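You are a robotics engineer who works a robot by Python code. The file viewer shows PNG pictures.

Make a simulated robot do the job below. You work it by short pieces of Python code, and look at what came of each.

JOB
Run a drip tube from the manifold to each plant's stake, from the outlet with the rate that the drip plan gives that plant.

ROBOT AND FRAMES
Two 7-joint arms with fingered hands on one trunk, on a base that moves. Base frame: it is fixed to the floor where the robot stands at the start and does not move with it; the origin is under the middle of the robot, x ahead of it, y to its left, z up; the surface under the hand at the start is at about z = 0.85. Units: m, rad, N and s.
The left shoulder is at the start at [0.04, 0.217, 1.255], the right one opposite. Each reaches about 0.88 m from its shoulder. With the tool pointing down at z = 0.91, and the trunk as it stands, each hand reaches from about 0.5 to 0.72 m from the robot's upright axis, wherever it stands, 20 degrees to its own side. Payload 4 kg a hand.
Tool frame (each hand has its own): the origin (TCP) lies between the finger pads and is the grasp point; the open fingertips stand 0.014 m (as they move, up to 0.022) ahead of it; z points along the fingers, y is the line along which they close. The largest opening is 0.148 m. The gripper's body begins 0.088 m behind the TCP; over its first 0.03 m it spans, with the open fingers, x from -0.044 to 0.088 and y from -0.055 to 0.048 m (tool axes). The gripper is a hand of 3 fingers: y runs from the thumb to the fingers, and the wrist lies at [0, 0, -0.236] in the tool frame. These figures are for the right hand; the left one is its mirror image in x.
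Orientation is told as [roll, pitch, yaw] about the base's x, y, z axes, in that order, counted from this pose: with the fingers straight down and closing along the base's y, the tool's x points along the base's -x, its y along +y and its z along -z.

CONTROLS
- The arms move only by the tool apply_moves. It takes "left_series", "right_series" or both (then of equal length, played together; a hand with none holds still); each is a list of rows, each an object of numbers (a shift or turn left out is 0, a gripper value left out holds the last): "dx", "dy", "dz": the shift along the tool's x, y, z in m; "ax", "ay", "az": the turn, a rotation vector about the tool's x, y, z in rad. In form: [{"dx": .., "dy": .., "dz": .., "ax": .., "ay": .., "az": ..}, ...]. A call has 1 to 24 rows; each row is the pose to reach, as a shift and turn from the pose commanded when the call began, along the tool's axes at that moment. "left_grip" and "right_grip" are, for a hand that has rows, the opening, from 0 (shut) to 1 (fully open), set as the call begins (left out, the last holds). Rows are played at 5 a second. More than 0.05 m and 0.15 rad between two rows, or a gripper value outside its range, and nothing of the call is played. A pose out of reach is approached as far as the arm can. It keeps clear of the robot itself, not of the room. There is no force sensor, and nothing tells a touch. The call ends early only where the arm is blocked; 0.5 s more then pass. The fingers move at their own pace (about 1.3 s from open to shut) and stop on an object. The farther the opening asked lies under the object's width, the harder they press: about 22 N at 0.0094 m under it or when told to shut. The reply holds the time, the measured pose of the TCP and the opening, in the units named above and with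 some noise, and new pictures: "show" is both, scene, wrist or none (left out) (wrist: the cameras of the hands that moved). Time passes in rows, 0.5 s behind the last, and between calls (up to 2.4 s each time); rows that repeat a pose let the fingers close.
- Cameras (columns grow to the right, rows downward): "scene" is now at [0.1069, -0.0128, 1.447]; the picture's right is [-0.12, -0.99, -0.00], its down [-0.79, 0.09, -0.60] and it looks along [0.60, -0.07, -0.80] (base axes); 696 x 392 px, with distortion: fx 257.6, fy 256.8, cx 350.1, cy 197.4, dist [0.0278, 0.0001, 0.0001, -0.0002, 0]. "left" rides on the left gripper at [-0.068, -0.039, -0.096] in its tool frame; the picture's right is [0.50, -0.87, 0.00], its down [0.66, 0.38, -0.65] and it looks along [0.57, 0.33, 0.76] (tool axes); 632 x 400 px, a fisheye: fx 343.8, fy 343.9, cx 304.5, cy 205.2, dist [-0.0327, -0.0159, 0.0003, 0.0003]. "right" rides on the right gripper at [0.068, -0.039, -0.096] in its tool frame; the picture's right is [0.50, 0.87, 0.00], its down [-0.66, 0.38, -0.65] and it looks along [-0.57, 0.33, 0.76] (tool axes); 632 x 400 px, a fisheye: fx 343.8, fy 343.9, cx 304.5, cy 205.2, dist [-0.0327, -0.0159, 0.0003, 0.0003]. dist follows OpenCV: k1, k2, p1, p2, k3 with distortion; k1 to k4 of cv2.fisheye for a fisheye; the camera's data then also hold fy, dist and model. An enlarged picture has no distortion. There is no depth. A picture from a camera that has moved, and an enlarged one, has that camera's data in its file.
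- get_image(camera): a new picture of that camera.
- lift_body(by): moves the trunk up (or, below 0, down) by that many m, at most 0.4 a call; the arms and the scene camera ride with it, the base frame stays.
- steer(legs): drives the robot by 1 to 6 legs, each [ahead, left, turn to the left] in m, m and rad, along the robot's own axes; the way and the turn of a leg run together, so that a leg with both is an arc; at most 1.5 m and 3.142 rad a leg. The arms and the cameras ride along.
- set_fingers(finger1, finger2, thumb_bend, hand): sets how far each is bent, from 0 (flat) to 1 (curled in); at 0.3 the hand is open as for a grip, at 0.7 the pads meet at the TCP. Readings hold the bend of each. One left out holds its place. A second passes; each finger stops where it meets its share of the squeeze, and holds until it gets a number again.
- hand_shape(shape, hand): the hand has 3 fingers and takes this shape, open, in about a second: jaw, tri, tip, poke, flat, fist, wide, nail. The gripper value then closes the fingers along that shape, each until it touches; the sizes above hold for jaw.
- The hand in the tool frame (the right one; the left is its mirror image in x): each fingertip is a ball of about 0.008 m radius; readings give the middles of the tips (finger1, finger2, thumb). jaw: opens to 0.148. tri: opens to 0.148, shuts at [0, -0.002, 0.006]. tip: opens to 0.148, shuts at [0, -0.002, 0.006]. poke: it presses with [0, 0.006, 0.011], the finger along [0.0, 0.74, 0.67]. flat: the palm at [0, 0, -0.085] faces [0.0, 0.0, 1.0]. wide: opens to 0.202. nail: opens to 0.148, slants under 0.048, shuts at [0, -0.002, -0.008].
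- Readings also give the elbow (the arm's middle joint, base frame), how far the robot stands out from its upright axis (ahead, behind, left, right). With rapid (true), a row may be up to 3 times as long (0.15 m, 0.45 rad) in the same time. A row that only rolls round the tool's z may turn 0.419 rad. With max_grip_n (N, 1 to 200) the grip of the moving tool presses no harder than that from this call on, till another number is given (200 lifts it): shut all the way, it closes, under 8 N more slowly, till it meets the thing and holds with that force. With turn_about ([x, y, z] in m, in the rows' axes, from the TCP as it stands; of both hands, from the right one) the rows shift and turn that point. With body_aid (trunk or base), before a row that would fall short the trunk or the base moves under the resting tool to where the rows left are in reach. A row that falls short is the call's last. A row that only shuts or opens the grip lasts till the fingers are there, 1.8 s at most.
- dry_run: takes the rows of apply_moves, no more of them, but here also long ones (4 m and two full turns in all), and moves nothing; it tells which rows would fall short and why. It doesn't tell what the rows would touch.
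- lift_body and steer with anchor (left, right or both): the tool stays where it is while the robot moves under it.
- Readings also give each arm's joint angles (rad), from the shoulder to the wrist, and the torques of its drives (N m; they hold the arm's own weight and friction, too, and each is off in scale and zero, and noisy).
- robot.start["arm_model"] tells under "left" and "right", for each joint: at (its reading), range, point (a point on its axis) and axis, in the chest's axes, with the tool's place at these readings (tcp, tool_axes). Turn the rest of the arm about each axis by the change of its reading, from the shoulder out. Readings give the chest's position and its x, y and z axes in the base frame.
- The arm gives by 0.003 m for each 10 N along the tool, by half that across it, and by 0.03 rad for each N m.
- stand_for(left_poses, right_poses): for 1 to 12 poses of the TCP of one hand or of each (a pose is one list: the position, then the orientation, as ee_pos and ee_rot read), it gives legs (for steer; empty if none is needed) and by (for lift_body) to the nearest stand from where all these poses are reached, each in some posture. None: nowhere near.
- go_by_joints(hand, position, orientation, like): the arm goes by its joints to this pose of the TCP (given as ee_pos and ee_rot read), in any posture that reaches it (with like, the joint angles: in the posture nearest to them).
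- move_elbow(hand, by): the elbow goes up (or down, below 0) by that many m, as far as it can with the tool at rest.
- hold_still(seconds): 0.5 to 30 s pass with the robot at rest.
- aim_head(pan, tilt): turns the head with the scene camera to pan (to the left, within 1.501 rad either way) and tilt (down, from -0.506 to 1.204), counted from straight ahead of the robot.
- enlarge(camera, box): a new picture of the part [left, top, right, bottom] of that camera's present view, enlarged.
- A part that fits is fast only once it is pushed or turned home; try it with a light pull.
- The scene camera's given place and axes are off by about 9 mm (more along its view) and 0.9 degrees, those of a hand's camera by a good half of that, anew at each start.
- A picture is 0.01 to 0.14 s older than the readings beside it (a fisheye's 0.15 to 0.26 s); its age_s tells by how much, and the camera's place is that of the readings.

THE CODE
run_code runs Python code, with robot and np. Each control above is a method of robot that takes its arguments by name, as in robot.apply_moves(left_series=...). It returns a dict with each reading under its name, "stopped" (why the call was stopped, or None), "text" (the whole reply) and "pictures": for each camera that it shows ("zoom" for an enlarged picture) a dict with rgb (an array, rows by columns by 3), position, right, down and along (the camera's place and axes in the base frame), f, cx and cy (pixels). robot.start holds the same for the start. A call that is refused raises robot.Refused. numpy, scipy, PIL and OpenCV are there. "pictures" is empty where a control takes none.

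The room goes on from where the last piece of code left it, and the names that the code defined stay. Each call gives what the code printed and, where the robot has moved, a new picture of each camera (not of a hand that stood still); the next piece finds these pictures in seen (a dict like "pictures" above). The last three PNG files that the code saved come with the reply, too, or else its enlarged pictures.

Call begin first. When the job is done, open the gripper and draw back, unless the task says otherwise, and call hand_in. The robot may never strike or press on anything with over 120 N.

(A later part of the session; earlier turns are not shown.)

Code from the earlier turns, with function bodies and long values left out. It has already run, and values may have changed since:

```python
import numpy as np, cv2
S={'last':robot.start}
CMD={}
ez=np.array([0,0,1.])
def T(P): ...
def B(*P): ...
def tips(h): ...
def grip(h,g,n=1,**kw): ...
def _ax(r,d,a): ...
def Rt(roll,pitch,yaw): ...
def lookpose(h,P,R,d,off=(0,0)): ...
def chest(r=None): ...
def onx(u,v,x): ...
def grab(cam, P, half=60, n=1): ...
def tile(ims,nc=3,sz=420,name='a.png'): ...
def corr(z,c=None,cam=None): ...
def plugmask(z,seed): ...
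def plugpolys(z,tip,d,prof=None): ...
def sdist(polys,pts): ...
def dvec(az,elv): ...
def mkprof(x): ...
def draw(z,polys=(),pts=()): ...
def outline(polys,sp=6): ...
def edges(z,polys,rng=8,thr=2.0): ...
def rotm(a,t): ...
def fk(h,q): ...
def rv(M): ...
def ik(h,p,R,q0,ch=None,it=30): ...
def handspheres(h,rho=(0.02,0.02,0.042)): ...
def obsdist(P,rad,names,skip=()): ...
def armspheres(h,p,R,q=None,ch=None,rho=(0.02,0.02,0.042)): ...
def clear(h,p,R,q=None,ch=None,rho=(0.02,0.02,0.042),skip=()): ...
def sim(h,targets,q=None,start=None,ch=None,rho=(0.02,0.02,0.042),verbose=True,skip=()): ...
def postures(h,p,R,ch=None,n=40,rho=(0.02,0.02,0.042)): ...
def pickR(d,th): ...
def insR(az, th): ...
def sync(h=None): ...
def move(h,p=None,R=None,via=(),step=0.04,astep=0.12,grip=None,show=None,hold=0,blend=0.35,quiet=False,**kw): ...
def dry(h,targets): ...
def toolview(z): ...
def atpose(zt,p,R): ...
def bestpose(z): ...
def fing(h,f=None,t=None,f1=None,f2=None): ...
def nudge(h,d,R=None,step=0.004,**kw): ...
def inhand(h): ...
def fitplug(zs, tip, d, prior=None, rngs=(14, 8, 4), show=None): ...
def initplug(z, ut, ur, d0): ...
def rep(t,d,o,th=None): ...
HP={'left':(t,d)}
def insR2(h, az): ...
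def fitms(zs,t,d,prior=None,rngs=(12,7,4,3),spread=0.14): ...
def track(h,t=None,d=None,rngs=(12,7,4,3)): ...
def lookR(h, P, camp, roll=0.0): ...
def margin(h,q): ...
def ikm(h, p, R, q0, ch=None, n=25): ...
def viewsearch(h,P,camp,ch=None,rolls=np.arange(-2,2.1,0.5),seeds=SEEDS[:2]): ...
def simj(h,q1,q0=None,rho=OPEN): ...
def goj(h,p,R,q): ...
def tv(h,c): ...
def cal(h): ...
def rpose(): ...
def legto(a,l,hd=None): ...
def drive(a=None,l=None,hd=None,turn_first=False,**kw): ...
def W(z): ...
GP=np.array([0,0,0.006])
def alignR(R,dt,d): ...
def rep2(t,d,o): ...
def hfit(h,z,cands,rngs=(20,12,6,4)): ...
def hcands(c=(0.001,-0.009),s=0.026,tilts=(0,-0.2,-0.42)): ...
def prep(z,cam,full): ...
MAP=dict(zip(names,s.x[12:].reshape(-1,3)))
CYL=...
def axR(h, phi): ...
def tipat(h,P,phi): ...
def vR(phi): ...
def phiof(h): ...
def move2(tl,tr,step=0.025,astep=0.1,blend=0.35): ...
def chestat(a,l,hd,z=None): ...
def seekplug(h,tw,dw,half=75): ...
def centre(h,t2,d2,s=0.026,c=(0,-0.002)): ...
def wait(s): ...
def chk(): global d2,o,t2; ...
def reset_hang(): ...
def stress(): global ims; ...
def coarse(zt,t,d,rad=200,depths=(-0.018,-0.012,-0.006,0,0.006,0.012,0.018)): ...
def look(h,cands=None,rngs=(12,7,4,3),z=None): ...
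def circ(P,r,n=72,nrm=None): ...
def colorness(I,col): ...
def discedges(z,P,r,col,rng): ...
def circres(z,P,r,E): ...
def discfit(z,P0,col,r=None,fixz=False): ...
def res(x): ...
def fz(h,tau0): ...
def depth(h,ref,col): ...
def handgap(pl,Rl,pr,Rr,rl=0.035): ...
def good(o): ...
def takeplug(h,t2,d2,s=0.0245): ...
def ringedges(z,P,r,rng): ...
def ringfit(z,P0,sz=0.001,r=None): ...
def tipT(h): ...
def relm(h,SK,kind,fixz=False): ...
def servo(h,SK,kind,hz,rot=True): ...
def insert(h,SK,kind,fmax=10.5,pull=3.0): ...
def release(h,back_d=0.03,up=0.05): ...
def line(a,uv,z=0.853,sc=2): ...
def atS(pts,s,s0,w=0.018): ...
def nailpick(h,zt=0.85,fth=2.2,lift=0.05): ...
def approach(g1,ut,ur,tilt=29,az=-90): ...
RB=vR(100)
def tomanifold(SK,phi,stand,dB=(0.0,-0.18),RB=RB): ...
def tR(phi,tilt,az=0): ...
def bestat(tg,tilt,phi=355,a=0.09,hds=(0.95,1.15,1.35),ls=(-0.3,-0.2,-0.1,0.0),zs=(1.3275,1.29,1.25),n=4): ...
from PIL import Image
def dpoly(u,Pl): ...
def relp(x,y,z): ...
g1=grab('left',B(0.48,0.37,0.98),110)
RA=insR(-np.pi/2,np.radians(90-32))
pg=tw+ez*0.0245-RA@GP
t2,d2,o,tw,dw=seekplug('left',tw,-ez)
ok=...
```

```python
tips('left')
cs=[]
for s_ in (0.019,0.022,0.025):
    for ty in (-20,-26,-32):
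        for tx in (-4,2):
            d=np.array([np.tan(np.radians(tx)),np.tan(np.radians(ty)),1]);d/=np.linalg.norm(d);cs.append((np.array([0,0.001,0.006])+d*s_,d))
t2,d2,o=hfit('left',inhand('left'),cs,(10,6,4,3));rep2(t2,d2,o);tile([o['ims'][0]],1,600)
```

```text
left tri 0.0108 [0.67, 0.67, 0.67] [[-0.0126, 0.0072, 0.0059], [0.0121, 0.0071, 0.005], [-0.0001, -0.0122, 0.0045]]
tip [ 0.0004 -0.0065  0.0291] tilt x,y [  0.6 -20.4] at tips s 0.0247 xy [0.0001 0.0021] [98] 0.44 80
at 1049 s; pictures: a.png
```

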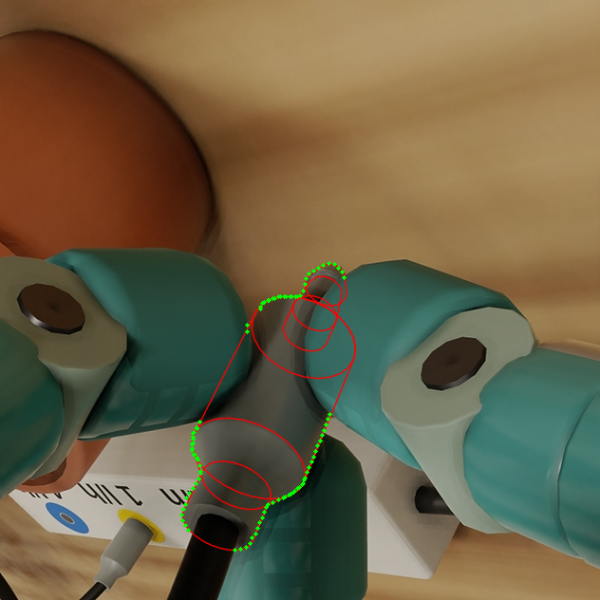

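```python
HP['left']=(t2,d2);ims=[];SK=MAP['red'];print(phiof('right'),T(RB[:,1]))
ok=tomanifold(SK,262,(0.12,0.10),dB=(-0.03,-0.175));print(ok);tile(ims,4,350)
```

```text
114.99336302952696 [-0.1736  0.9848  0.    ]
left at T [0.4799 0.4178 1.0566] phi 270 q [ 1.46  0.27 -1.66  1.67 -1.88  1.06  2.66]
right at T [0.5304 0.3717 1.3025] phi 115 q [ 1.87  0.48 -1.4   1.45 -2.28  2.45  1.21]
left tri 0.0109 [0.67, 0.67, 0.67] [[-0.0126, 0.0072, 0.0059], [0.0121, 0.0071, 0.005], [-0.0001, -0.0122, 0.0045]]
tip [ 0.0004 -0.0068  0.0289] tilt x,y [  0.8 -20.7] at tips s 0.0245 xy [0.0001 0.0019] [102] 0.45 85
left at T [0.48   0.4629 1.1105] phi 270 q [ 1.66  0.28 -1.7   1.7  -1.79  1.31  2.6 ]
right at T [0.5093 0.2692 1.2817] phi 115 q [ 1.87  0.74 -1.44  1.6  -2.26  2.42  1.11]
left tri 0.0104 [0.67, 0.67, 0.68] [[-0.0126, 0.0072, 0.0059], [0.0114, 0.0081, 0.0064], [0.0002, -0.0126, 0.0064]]
tip [ 0.0002 -0.0065  0.0292] tilt x,y [ -0.2 -21.2] at tips s 0.0249 xy [0.0003 0.0024] [101] 0.42 80
[0.5438 0.6518 1.1296] q [ 1.7   0.62 -1.74  1.53 -1.6   1.46  1.84] err 0.0 [(0.162, 'tank', 'j2'), (0.222, 'fernleaf', 'tip'), (0.245, 'table', 'tip')]
[0.5134 0.4724 1.29  ] q [ 1.8   0.27 -1.31  1.41 -2.35  2.47  1.64] err 0.0 [(0.201, 'tank', 'j2'), (0.208, 'fernleaf', 'tip'), (0.253, 'fernstake', 'tip')]
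[0.6574 0.224  0.9045] q [ 1.29  0.51 -1.79  1.27 -1.67  1.12  1.77] err 0.0 [(-0.0, 'man', 'tip'), (0.03, 'fernleaf', 'j2'), (0.036, 'gplug', 'tip')]
[0.6271 0.0445 1.1   ] q [ 1.39  0.32 -1.31  1.59 -2.53  2.22  1.83] err 0.0 [(0.069, 'signC', 'cam'), (0.116, 'aloestake', 'tip'), (0.118, 'signB', 'tip')]
(0.151, 'palm', 'j2')
left at T [0.5422 0.6521 1.1301] phi 262 q [ 1.71  0.63 -1.75  1.55 -1.61  1.46  1.86]
right at T [0.5131 0.4739 1.2901] phi 100 q [ 1.82  0.27 -1.33  1.44 -2.3   2.44  1.69]
left tri 0.0106 [0.67, 0.67, 0.68] [[-0.0126, 0.0072, 0.0059], [0.0114, 0.0081, 0.0064], [0.0002, -0.0126, 0.0064]]
tip [ 0.0002 -0.0065  0.0294] tilt x,y [ -0.5 -21. ] at tips s 0.0251 xy [0.0004 0.0025] [100] 0.39 90
robot at [ 0.112  0.092 -0.01 ] [0.606, 0.276, 0.483, 0.358]
left tri 0.013 [0.67, 0.67, 0.67] [[-0.0113, 0.0068, 0.0049], [0.0119, 0.0063, 0.0053], [-0.0004, -0.0117, 0.0051]]
tip [ 0.001  -0.0064  0.0288] tilt x,y [  1.5 -19.2] at tips s 0.0242 xy [0.0004 0.0015] [105] 0.24 93
True
at 1079 s; pictures: scene, right, left, a.png
```

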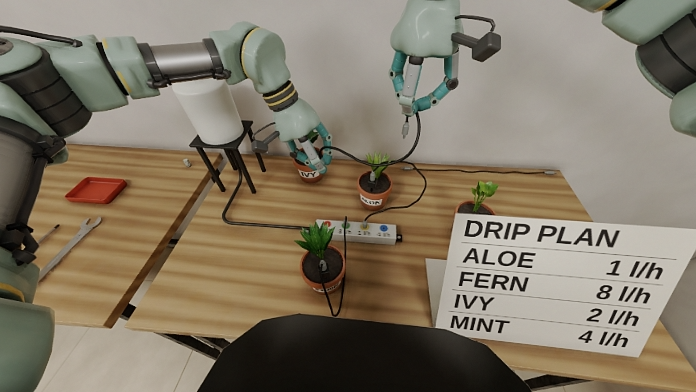

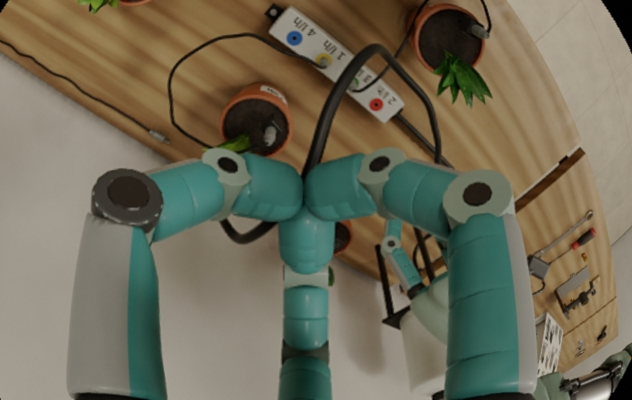

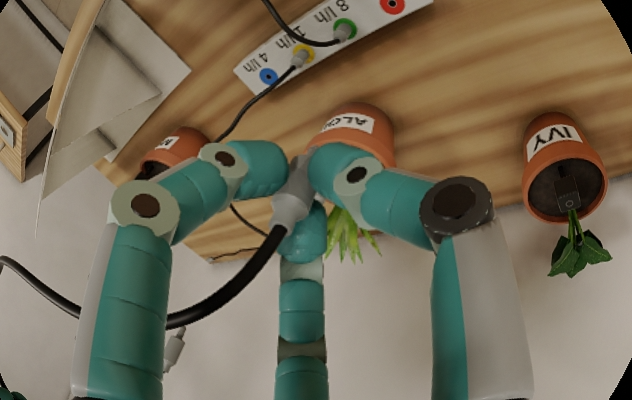

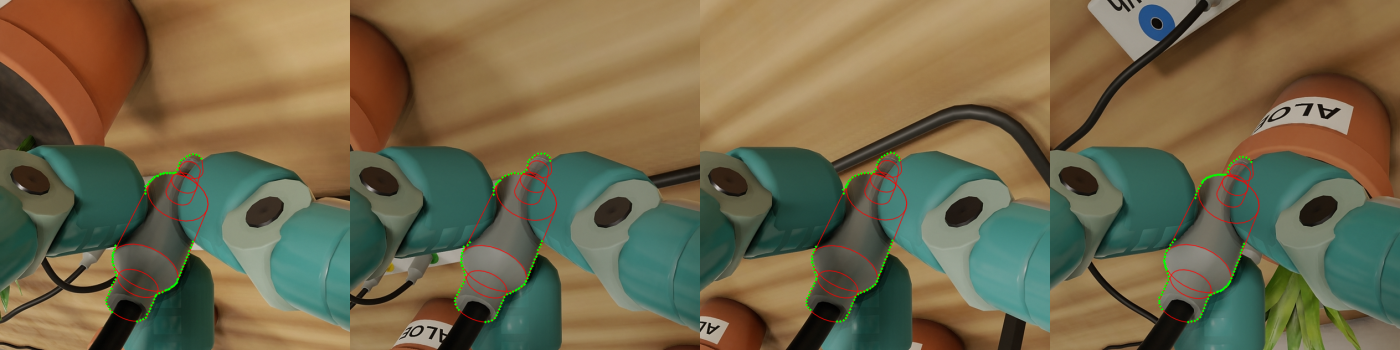

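```python
HP['left']=(t2,d2);ims=[]
for hz in (0.12,0.06,0.03):
    move2(tipat('left',SK+ez*hz,262),(B(0.625,0.05,1.085+hz),RB),step=0.015)
    ok=chk()
    if not (ok and S['ok']):break
    HP['left']=(t2,d2)
P,tw,dw=relm('left',SK,'red');ims.append(S['im'])
tile(ims,4,350)
```

```text
left at T [0.6573 0.2232 1.0364] phi 262 q [ 1.55  0.61 -1.78  1.49 -1.67  1.34  1.85]
right at T [0.6267 0.0504 1.2075] phi 100 q [ 1.65  0.27 -1.33  1.52 -2.37  2.32  1.81]
left tri 0.013 [0.67, 0.67, 0.67] [[-0.0113, 0.0068, 0.0049], [0.0119, 0.0063, 0.0053], [-0.0004, -0.0117, 0.0051]]
tip [ 0.0011 -0.0063  0.0288] tilt x,y [  1.7 -19. ] at tips s 0.0241 xy [0.0004 0.0015] [105] 0.45 91
left at T [0.6569 0.2223 0.9766] phi 262 q [ 1.44  0.57 -1.8   1.42 -1.69  1.27  1.83]
right at T [0.6264 0.0528 1.146 ] phi 100 q [ 1.53  0.28 -1.35  1.57 -2.42  2.23  1.87]
left tri 0.0129 [0.67, 0.67, 0.67] [[-0.0113, 0.0068, 0.0049], [0.0119, 0.0063, 0.0053], [-0.0004, -0.0117, 0.0051]]
tip [ 0.0011 -0.0064  0.029 ] tilt x,y [  1.3 -19.1] at tips s 0.0243 xy [0.0005 0.0015] [104] 0.42 83
left at T [0.6566 0.2238 0.9468] phi 262 q [ 1.39  0.56 -1.8   1.38 -1.7   1.22  1.83]
right at T [0.6253 0.0501 1.116 ] phi 100 q [ 1.47  0.29 -1.36  1.58 -2.44  2.19  1.89]
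left tri 0.0121 [0.67, 0.67, 0.67] [[-0.012, 0.0074, 0.0065], [0.0119, 0.0063, 0.0053], [-0.0004, -0.0117, 0.0051]]
tip [ 0.0013 -0.0062  0.0292] tilt x,y [  2.  -18.6] at tips s 0.0245 xy [0.0004 0.0016] [102] 0.47 89
tip [ 0.0013 -0.0062  0.0292] tilt x,y [  1.9 -18.6] at tips s 0.0245 xy [0.0005 0.0016] [103] 0.44 88
  hole [0.6589 0.2194 0.887 ] tip-hole mm [-2.4  0.9 31. ] lean deg [ 0.6 -0.5] edges 72 0.22 plug ok True
at 1087 s; pictures: scene, right, left, a.png
```

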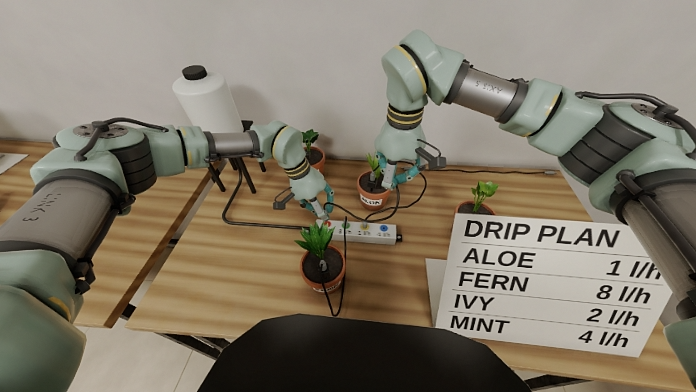

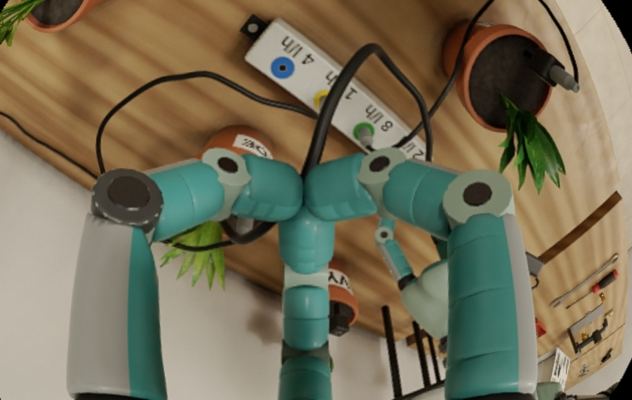

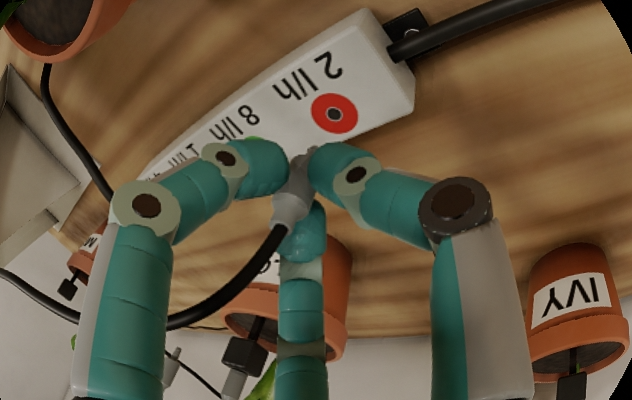

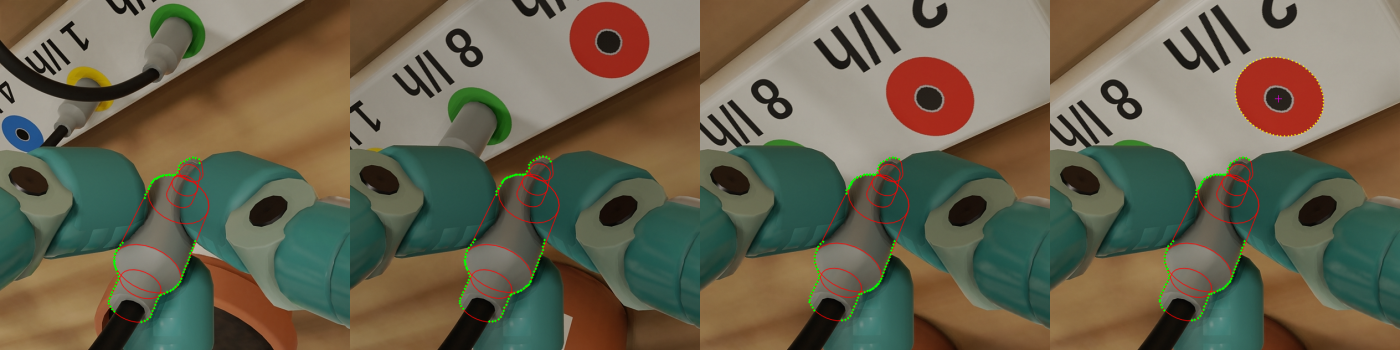

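```python
move('right',B(0.625,0.055,1.10),RB,step=0.01)
SK=servo('left',SK,'red',0.010);wait(0.5);SK=servo('left',SK,'red',0.007,False);wait(0.5);SK=servo('left',SK,'red',0.002,False);wait(0.5)
P,tw,dw=relm('left',SK,'red');tile([S['im']],1,600)
```

```text
right at T [0.625  0.0546 1.1015] err [ 0.     -0.0004  0.0015] aerr 0.004 q [ 1.44  0.28 -1.36  1.58 -2.46  2.17  1.91]
tip [ 0.0013 -0.0062  0.0292] tilt x,y [  2.  -18.6] at tips s 0.0245 xy [0.0005 0.0016] [103] 0.47 86
  hole [0.6587 0.2192 0.887 ] tip-hole mm [-2.2  1.1 30.9] lean deg [ 0.6 -0.5] edges 72 0.23 plug ok True
tip [ 0.0013 -0.0063  0.0293] tilt x,y [  1.9 -18.8] at tips s 0.0246 xy [0.0005 0.0016] [103] 0.41 84
  hole [0.6593 0.2201 0.8867] tip-hole mm [-0.6 -0.8 10.2] lean deg [-0.1  0.2] edges 49 0.22 plug ok True
tip [ 0.0012 -0.0066  0.0293] tilt x,y [  1.4 -19.5] at tips s 0.0247 xy [0.0006 0.0017] [102] 0.46 79
  hole [0.6589 0.2195 0.8869] tip-hole mm [0.3 0.8 6.8] lean deg [-0.5  1. ] edges 47 0.12 plug ok True
tip [ 0.0013 -0.0063  0.0291] tilt x,y [  2.  -18.6] at tips s 0.0243 xy [0.0004 0.0015] [102] 0.41 82
  hole [0.6587 0.2205 0.8869] tip-hole mm [ 0.2 -1.2  2.2] lean deg [ 0. -0.] edges 42 0.09 plug ok True
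at 1092 s; pictures: scene, right, left, a.png
```

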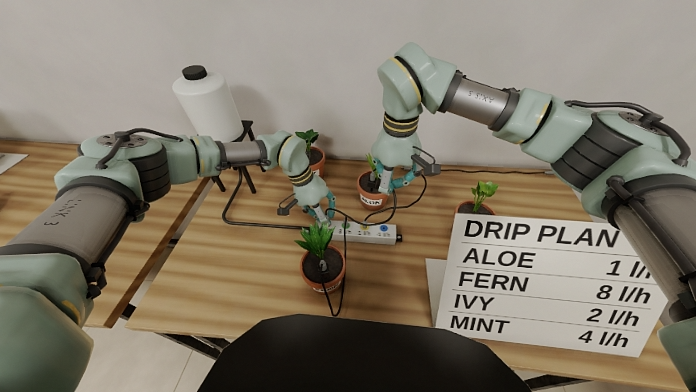

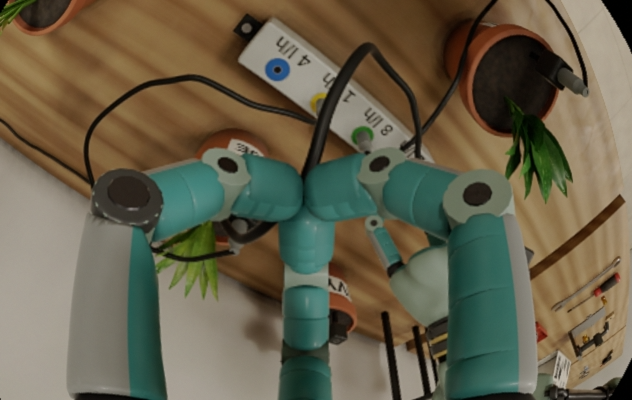

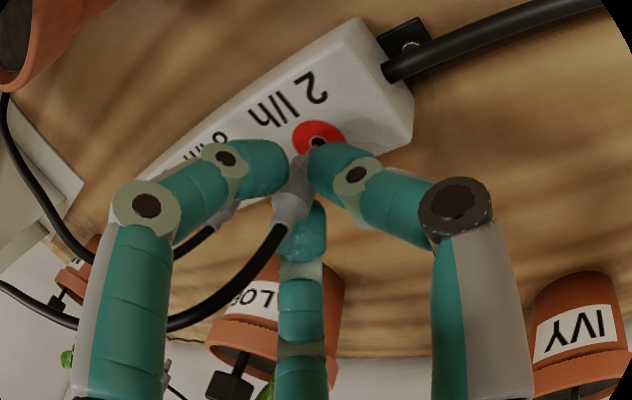

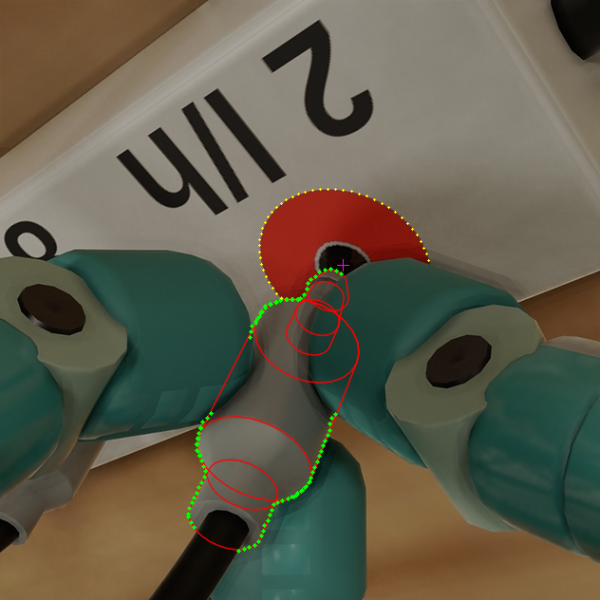

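```python
ok=insert('left',SK,'red');print(ok)
```

```text
tip [ 0.0013 -0.0063  0.0291] tilt x,y [  2.  -18.6] at tips s 0.0244 xy [0.0004 0.0015] [103] 0.44 83
  hole [0.6587 0.2205 0.8869] tip-hole mm [ 0.2 -1.2  2.2] lean deg [-0.  0.] edges 42 0.22 plug ok True
tip [ 0.0013 -0.0063  0.0291] tilt x,y [  2.  -18.6] at tips s 0.0244 xy [0.0004 0.0015] [103] 0.45 86
  hole [0.6588 0.2211 0.8869] tip-hole mm [ 0.  -1.1  2.2] lean deg [-0.  0.] edges 42 0.25 plug ok True
tip [ 0.0013 -0.0063  0.0292] tilt x,y [  1.9 -18.7] at tips s 0.0245 xy [0.0005 0.0015] [104] 0.46 85
  hole [0.6592 0.2205 0.8868] tip-hole mm [-0.4  0.1  2.2] lean deg [-0.1  0.1] edges 39 0.12 plug ok True
tip [ 0.0008 -0.0062  0.029 ] tilt x,y [ -0.1 -18.5] at tips s 0.0243 xy [0.0008 0.0015] [104] 0.43 84
  hole [0.6596 0.2209 0.8868] tip-hole mm [-1.3 -0.2  0.4] lean deg [-2.1  0.2] edges 37 0.23 plug ok True
cmd depth -0.2 slip 0.1 est -0.6 F [-0.3  0.4  0.7]
tip [ 0.001  -0.0057  0.0286] tilt x,y [  2.1 -17.5] at tips s 0.0237 xy [0.0002 0.0014] [100] 0.42 82
  hole [0.6593 0.2206 0.8869] tip-hole mm [-0.1 -0.2 -1.1] lean deg [-0.1 -1.1] edges 36 0.2 plug ok True
cmd depth 1.8 slip 0.6 est 0.8 F [0.2 0.3 1.2]
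tip [ 0.0012 -0.0061  0.0291] tilt x,y [  1.3 -19. ] at tips s 0.0244 xy [0.0006 0.0018] [100] 0.42 85
  hole [0.659  0.2217 0.8868] tip-hole mm [ 0.4 -1.  -3.6] lean deg [-0.6  0.4] edges 34 0.24 plug ok True
cmd depth 3.8 slip 0.1 est 2.8 F [0.2 0.3 2.2]
cmd depth 5.8 slip 0.4 est 4.0 F [-0.2  0.8  3.6]
cmd depth 7.8 slip 0.7 est 5.7 F [-0.3  0.4  3.4]
cmd depth 9.8 slip 0.7 est 7.1 F [-0.3  0.7  5.1]
cmd depth 11.8 slip 1.0 est 8.4 F [-0.7  0.6  6. ]
cmd depth 13.8 slip 1.4 est 9.2 F [-0.7  1.3  8.1]
cmd depth 15.3 slip 1.5 est 11.0 F [-0.4  0.8  7.2]
cmd depth 16.8 slip 1.5 est 12.6 F [-0.2  0.6  6.9]
cmd depth 18.3 slip 1.5 est 13.0 F [-0.8  1.7  9.5]
 up 2 F [ 0.3 -0.4  6.2]
 up 4 F [ 0.8 -0.2  4.1]
 up 6 F [ 1.1 -1.   1.7]
 up 8 F [ 1.5 -1.6 -2.1]
 up 10 F [ 0.4 -0.7 -5.1]
rest F [-1.  -0.1 -2.8]
True
at 1103 s; pictures: scene, left, a.png
```

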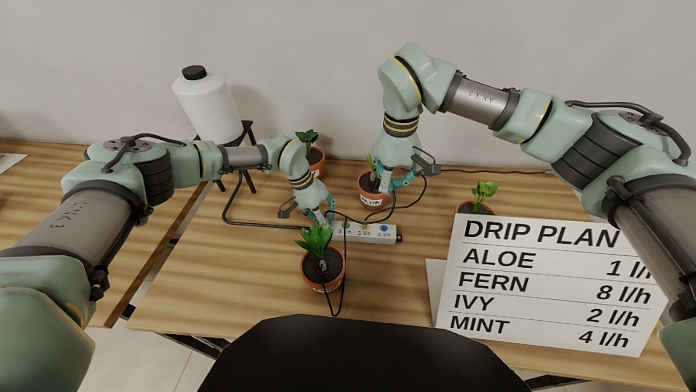

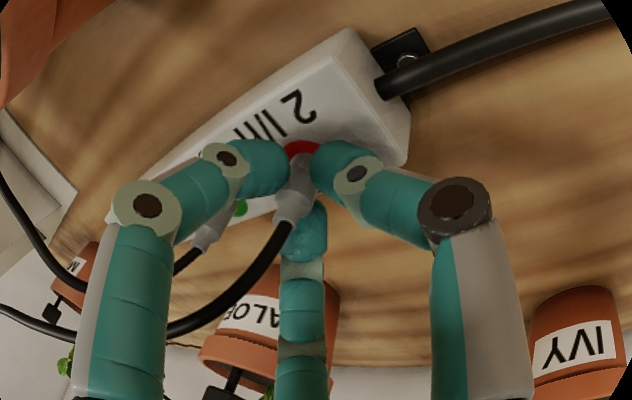

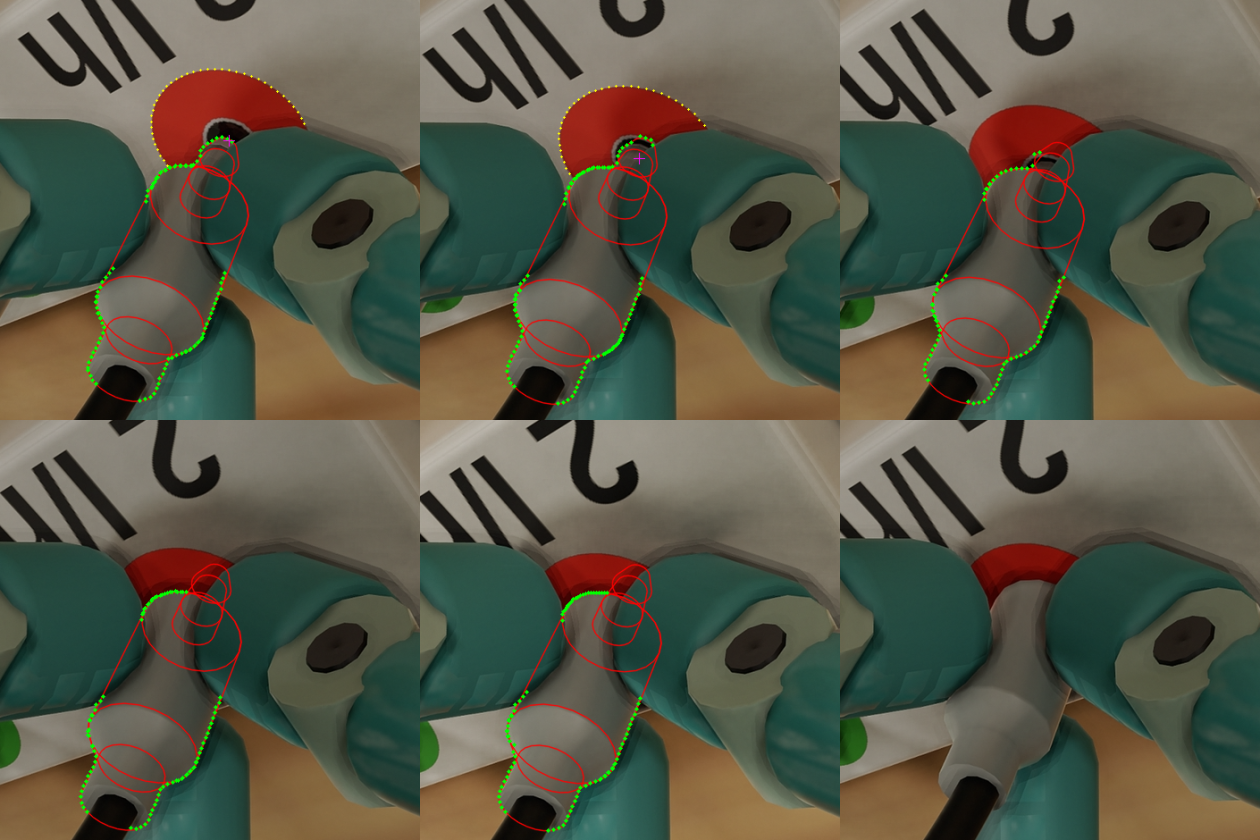

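```python
grip('left',0.16,n=5);nudge('left',ez*0.008,step=0.004,quiet=True)
z=release('left');z2=robot.enlarge(camera='scene',box=[280,150,460,270])['pictures']['zoom']
tile([z['rgb'],z2['rgb']],2,650);print(T(CMD['left'][0]));CYL['rplug']=(0.659,0.2197,0.007,0.925)
```

```text
[0.6652 0.2611 0.9927]
at 1111 s; pictures: scene, left, a.png
```

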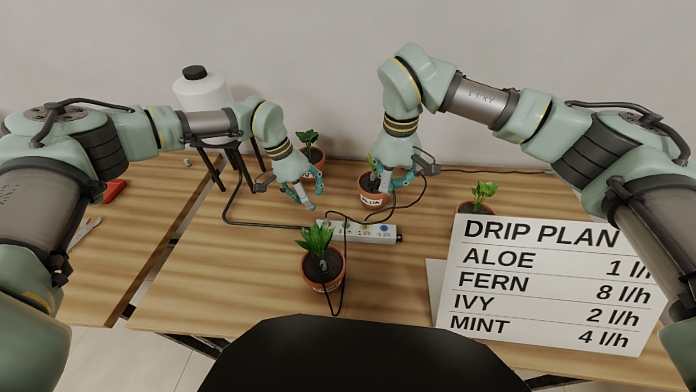

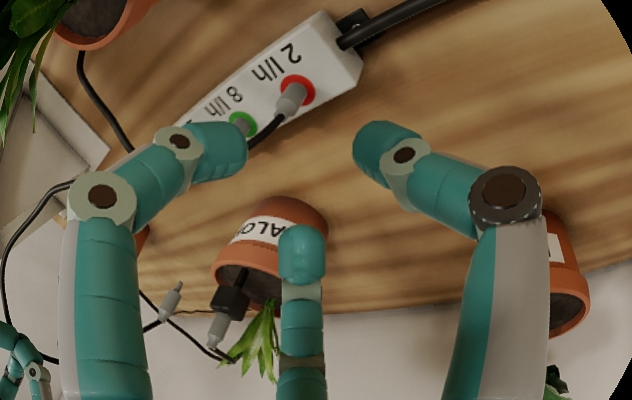

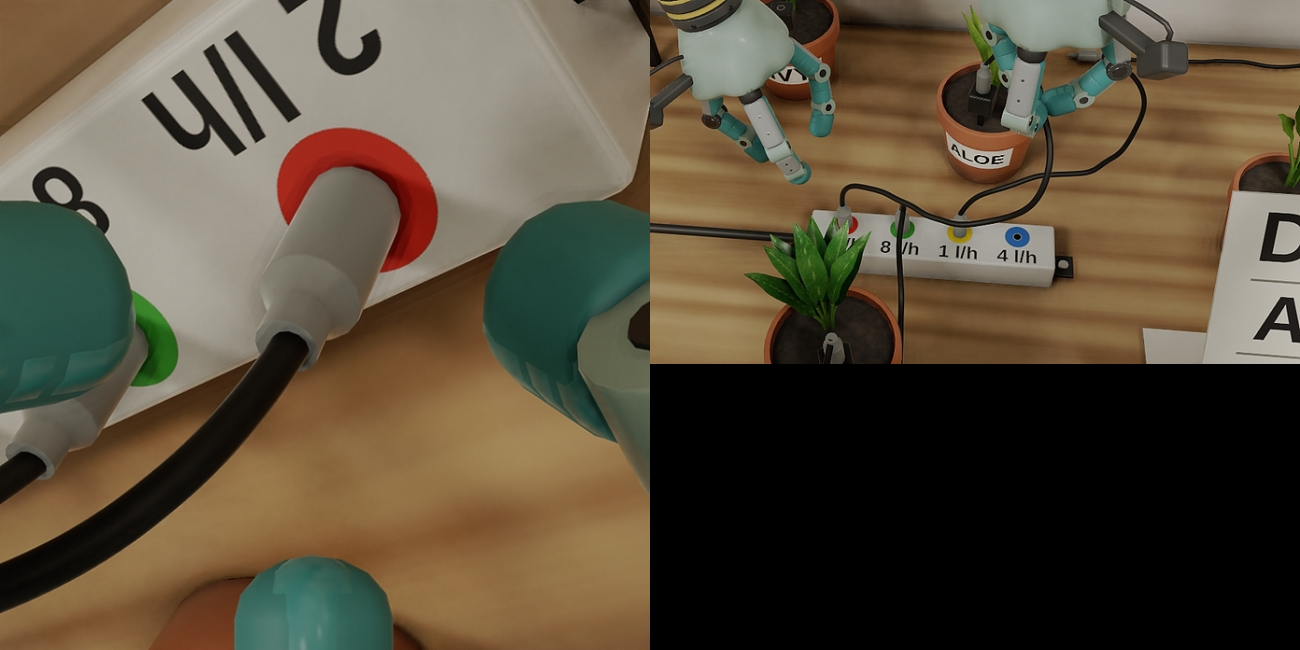

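```python
RA=insR(-np.pi/2,np.radians(68));pl,Rl=CMD['left']
tl=[(B(0.65,0.30,1.10),Rl),(B(0.58,0.48,1.12),RA)];tr=[(B(0.615,0.09,1.165),RB),(B(0.60,0.16,1.19),vR(115)),(B(0.60,0.19,1.19),vR(205))]
q,ok=sim('left',tl,rho=(0.035,)*3);q,ok2=sim('right',tr,rho=(0.01,)*3)
if ok and ok2:
    move('left',*tl[1],via=tl[:1],step=0.03);move('right',*tr[-1],via=tr[:-1],step=0.012,astep=0.1)
```

```text
[0.65 0.3  1.1 ] q [ 1.68  0.75 -1.79  1.5  -1.63  1.52  1.67] err 0.0 [(0.046, 'fernleaf', 'j2'), (0.091, 'rplug', 'tip'), (0.106, 'fernpot', 'tip')]
[0.58 0.48 1.12] q [ 1.77  1.22 -1.83  1.6  -1.63  1.62  1.42] err 0.0 [(0.087, 'fernleaf', 'tip'), (0.102, 'tank', 'wrist'), (0.175, 'fernstake', 'tip')]
[0.615 0.09  1.165] q [ 1.56  0.19 -1.34  1.52 -2.41  2.25  1.9 ] err 0.0 [(0.1, 'signC', 'cam'), (0.12, 'fernleaf', 'tip'), (0.136, 'aloestake', 'tip')]
[0.6  0.16 1.19] q [ 1.63  0.02 -1.36  1.39 -2.35  2.23  1.71] err 0.0 [(0.118, 'fernleaf', 'tip'), (0.148, 'signC', 'upper'), (0.181, 'aloestake', 'tip')]
[0.6  0.19 1.19] q [ 1.75 -0.05 -1.54  1.3  -2.07  2.    0.25] err 0.0 [(0.118, 'fernleaf', 'tip'), (0.165, 'signC', 'upper'), (0.182, 'fernstake', 'tip')]
left at T [0.5805 0.4807 1.1226] err [0.0005 0.0007 0.0026] aerr 0.004 q [ 1.77  1.23 -1.82  1.61 -1.64  1.64  1.42]
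right at T [0.5984 0.1903 1.1892] err [-0.0016  0.0003 -0.0008] aerr 0.004 q [ 1.76 -0.05 -1.54  1.32 -2.07  2.01  0.26]
at 1121 s; pictures: scene, right, left
```

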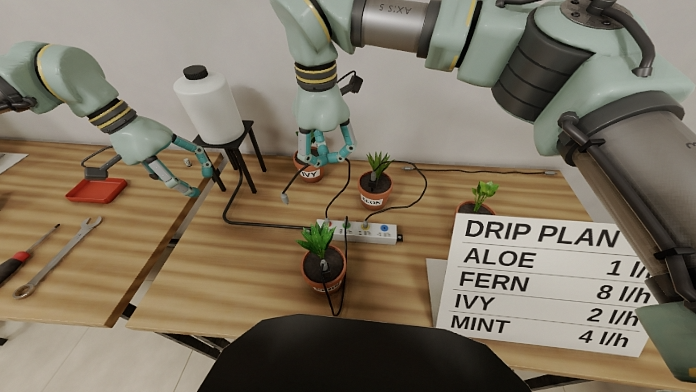

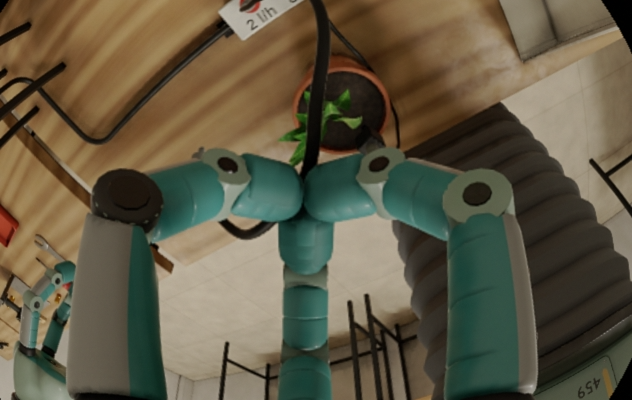

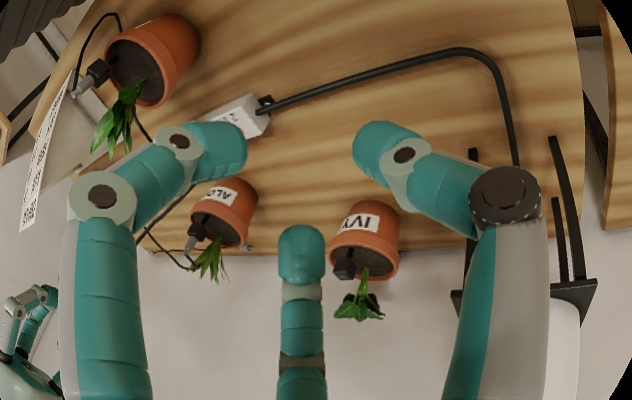

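```python
drive(0.04,0.24,anchor='right')
tr=(B(0.605,0.25,1.18),vR(205));tl=(B(0.595,0.445,1.06),RA)
q,ok=sim('right',[tr]);q,ok2=sim('left',[tl],rho=(0.04,)*3)
if ok and ok2:
    move('right',*tr,step=0.012);move('left',*tl,step=0.03,grip=0.45);wait(2)
    g1=grab('left',B(0.605,0.335,1.05),110);Image.fromarray(g1['rgb']).save('a.png')
```

```text
robot at [ 0.043  0.238 -0.011] [0.651, 0.276, 0.619, 0.342]
[0.605 0.25  1.18 ] q [ 1.74  0.09 -1.61  1.15 -2.06  1.98 -0.03] err 0.0 [(0.111, 'fernleaf', 'tip'), (0.176, 'fernstake', 'tip'), (0.21, 'signC', 'upper')]
[0.595 0.445 1.06 ] q [ 1.59  0.76 -1.79  1.48 -1.6   1.33  1.82] err 0.0 [(0.099, 'tank', 'wrist'), (0.162, 'fernleaf', 'tip'), (0.181, 'table', 'tip')]
right at T [0.6044 0.2509 1.1832] err [-0.0006  0.0009  0.0032] aerr 0.003 q [ 1.75  0.08 -1.61  1.16 -2.05  1.98 -0.02]
left at T [0.5948 0.4453 1.0611] err [-0.0002  0.0003  0.0011] aerr 0.003 q [ 1.6   0.78 -1.79  1.51 -1.6   1.33  1.83]
at 1133 s; pictures: scene, right, left, a.png
```

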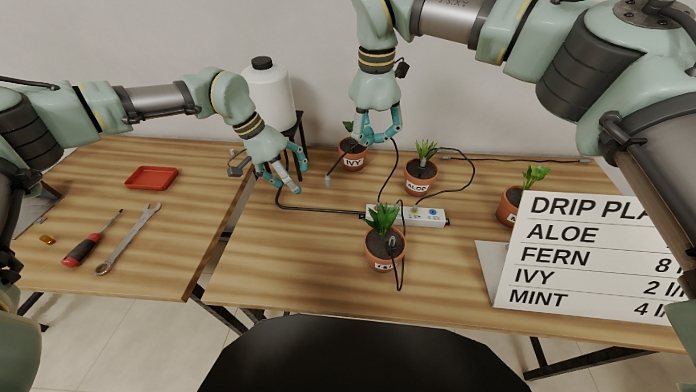

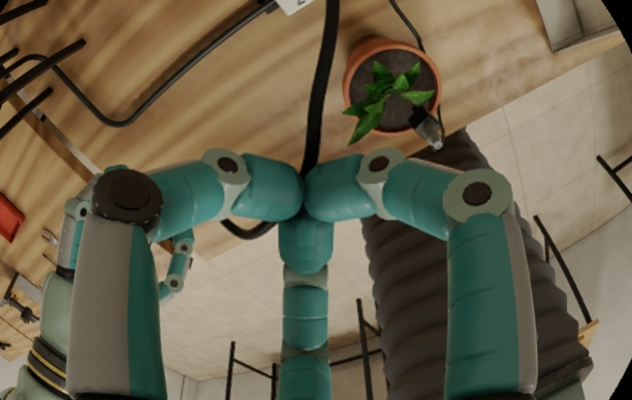

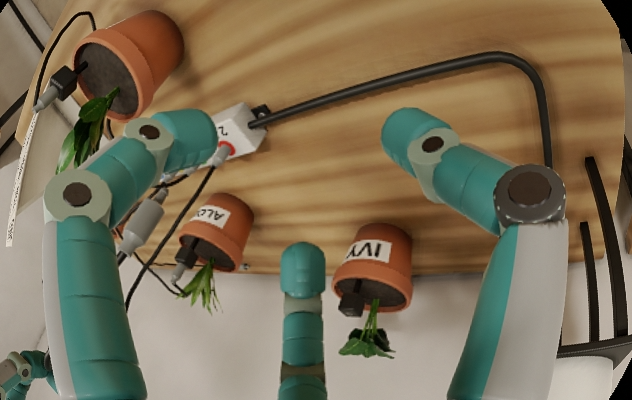

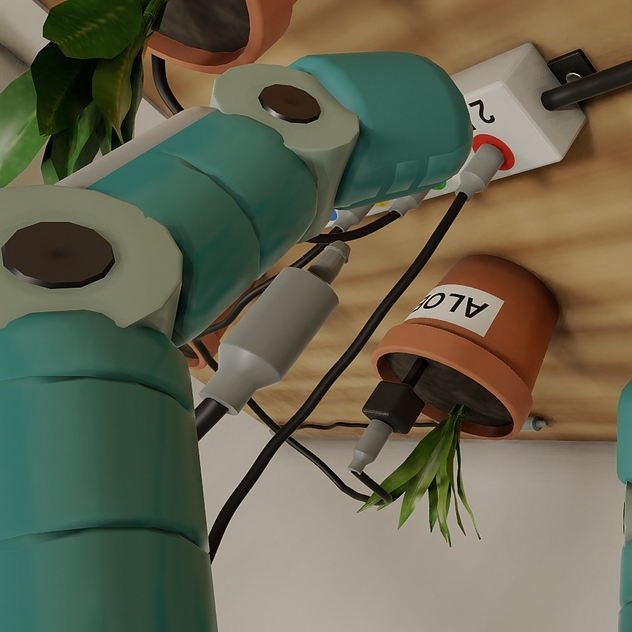

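```python
t2,d2=approach(g1,(341,244),(218,402),tilt=21)
ok=takeplug('left',t2,d2);print(ok)
```

```text
[0.5847 0.3506 1.0475] [-0.0294  0.0714 -0.997 ] [90] 0.34 76
dir in tool [-0.0294 -0.424   0.9052] (0.063, 'palm', 'j2')
[0.5854 0.351  1.0775] q [ 1.62  0.61 -1.78  1.57 -1.67  1.3   2.1 ] err 0.0 [(0.07, 'fernleaf', 'tip'), (0.106, 'tank', 'wrist'), (0.146, 'fernstake', 'tip')]
left at T [0.5852 0.3845 1.0774] err [-0.0002 -0.0015 -0.0001] aerr 0.003 q [ 1.63  0.69 -1.78  1.6  -1.66  1.32  2.03]
tool [-0.0007  0.0214  0.0386] [-0.0113 -0.3674  0.93  ] world [0.5845 0.3515 1.0488] [-0.0095  0.0098 -0.9999] [172] 0.48 144
tip [ 0.0007 -0.0097  0.03  ] tilt x,y [ -0.7 -21.2] at tips s 0.0258 xy [ 0.0011 -0.0003] [157] 0.08 150
tip [ 0.0009 -0.0096  0.0302] tilt x,y [ -0.7 -21.3] at tips s 0.0259 xy [ 0.0012 -0.0002] [140] 0.03 133
left tri 0.0114 [0.67, 0.67, 0.67] [[-0.0111, 0.0077, 0.0058], [0.0119, 0.0061, 0.0066], [0.0001, -0.0138, 0.0061]]
tip [ 0.001  -0.005   0.0315] tilt x,y [  1.1 -13.7] at tips s 0.0263 xy [0.0005 0.0012] [107] 0.19 98
True
at 1145 s; pictures: scene, left, a.png
```

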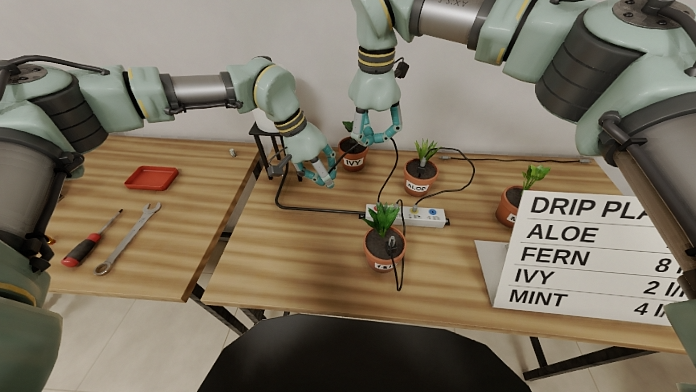

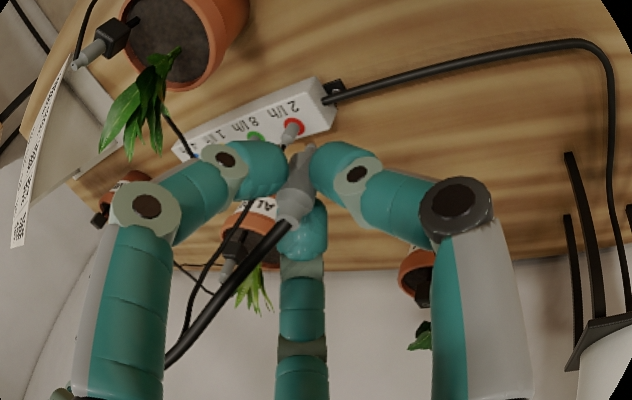

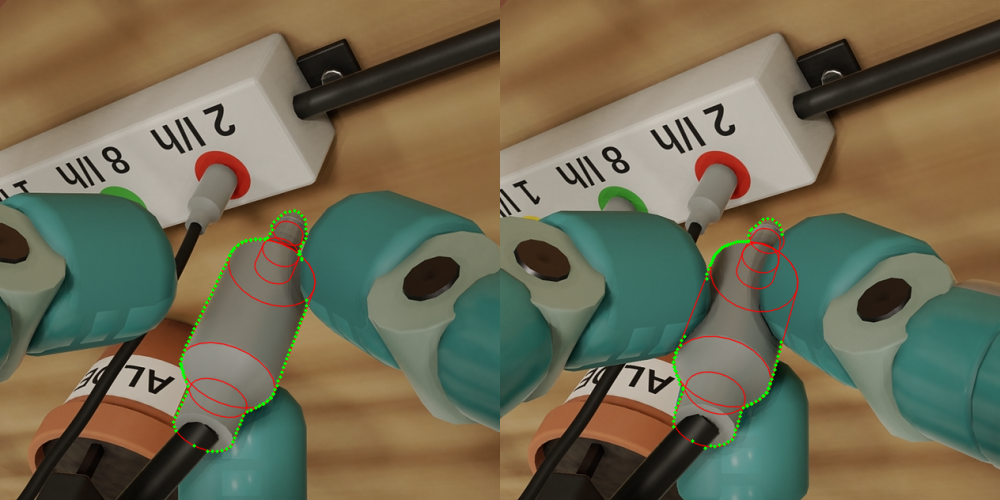

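```python
t2,d2=HP['left'];ims=[]
nudge('left',B(0.005,-0.005,0.06),step=0.01);chk()
grip('right',0.35,n=6);wait(1)
move('right',B(0.50,-0.03,1.33),vR(170),via=[(B(0.595,0.22,1.26),vR(205))],step=0.025)
chk();HP['left']=(t2,d2);tile(ims,2,450)
SK=MAP['ivy'];qn=np.array(S['last']['left_joint angles'])
for hd in (-0.5,-0.7,-0.9):
  for l in (0.1,0.2,0.3):
        ch=chestat(0.09,l,hd);print(hd,l,end=' ')
        tl=tipat('left',B(0.72,0.28,1.17),250);q=qn
        for i in range(3):q,e=ik('left',*tl,q,ch)
        q,ok=sim('left',[tipat('left',SK+ez*0.13,247)],q=q,start=tl,ch=ch,rho=(0.013,)*3,skip=('ivystake','ivyleaf'),verbose=False)
        print(ok,end=' ');sim('left',[tipat('left',SK-ez*0.015,247)],q=q,start=tipat('left',SK+ez*0.13,247),ch=ch,rho=(0.013,)*3,skip=('ivystake','ivyleaf'))
```

```text
left at T [0.5878 0.3486 1.139 ] err [-0.0018  0.     -0.0002] aerr 0.004 q [ 1.72  0.62 -1.74  1.58 -1.63  1.41  2.07]
left tri 0.0113 [0.67, 0.67, 0.67] [[-0.0111, 0.0077, 0.0058], [0.0108, 0.0071, 0.0068], [0.0001, -0.0138, 0.0061]]
tip [ 0.0011 -0.0043  0.0318] tilt x,y [  1.5 -12.2] at tips s 0.0264 xy [0.0005 0.0012] [99] 0.05 92
right at T [ 0.5013 -0.0304  1.331 ] err [ 0.0013 -0.0004  0.001 ] aerr 0.001 q [ 2.14  0.81 -1.66  1.68 -2.01  2.34  0.21]
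left tri 0.0114 [0.68, 0.67, 0.67] [[-0.011, 0.0073, 0.0055], [0.0117, 0.0072, 0.006], [0.0001, -0.0138, 0.0061]]
tip [ 0.0009 -0.0043  0.0316] tilt x,y [  0.8 -12.3] at tips s 0.0263 xy [0.0005 0.0012] [102] 0.42 94
-0.5 0.1 False [0.8621 0.3159 1.0032] q [ 1.58  0.73 -2.55  0.45 -0.83  1.5   0.67] err 0.036 [(0.024, 'tank', 'cam2'), (0.042, 'ivypot', 'tip'), (0.06, 'wall', 'wrist')]
-0.5 0.2 False [0.8621 0.3159 1.0032] q [ 1.59  0.6  -2.53  0.5  -0.83  1.44  0.86] err 0.028 [(0.024, 'tank', 'cam2'), (0.042, 'ivypot', 'tip'), (0.06, 'wall', 'wrist')]
-0.5 0.3 False [0.8621 0.3159 1.0032] q [ 1.57  0.44 -2.47  0.45 -0.85  1.43  1.  ] err 0.04 [(0.022, 'tank', 'fore'), (0.042, 'ivypot', 'tip'), (0.06, 'wall', 'wrist')]
-0.7 0.1 True [0.8621 0.3159 1.0032] q [ 1.37  0.99 -1.83  0.29 -1.54  1.75  0.57] err 0.0 [(0.024, 'tank', 'cam2'), (0.042, 'ivypot', 'tip'), (0.06, 'wall', 'wrist')]
-0.7 0.2 True [0.8621 0.3159 1.0032] q [ 1.45  0.95 -1.89  0.56 -1.51  1.6   0.92] err 0.0 [(0.024, 'tank', 'cam2'), (0.042, 'ivypot', 'tip'), (0.06, 'wall', 'wrist')]
-0.7 0.3 True [0.8621 0.3159 1.0032] q [ 1.45  0.75 -1.89  0.45 -1.51  1.61  1.02] err 0.0 [(0.021, 'tank', 'fore'), (0.042, 'ivypot', 'tip'), (0.06, 'wall', 'wrist')]
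-0.9 0.1 True [0.8621 0.3159 1.0032] q [ 1.28  1.4  -1.72  0.66 -1.53  1.62  0.75] err 0.0 [(0.024, 'tank', 'cam2'), (0.042, 'ivypot', 'tip'), (0.06, 'wall', 'wrist')]
-0.9 0.2 True [0.8621 0.3159 1.0032] q [ 1.47  1.32 -1.9   0.85 -1.52  1.51  1.04] err 0.0 [(0.021, 'tank', 'fore'), (0.042, 'ivypot', 'tip'), (0.06, 'wall', 'wrist')]
-0.9 0.3 True [0.8621 0.3159 1.0032] q [ 1.5   1.16 -1.91  0.85 -1.52  1.47  1.23] err 0.0 [(0.004, 'tank', 'fore'), (0.042, 'ivypot', 'tip'), (0.06, 'wall', 'wrist')]
at 1154 s; pictures: scene, right, left, a.png
```

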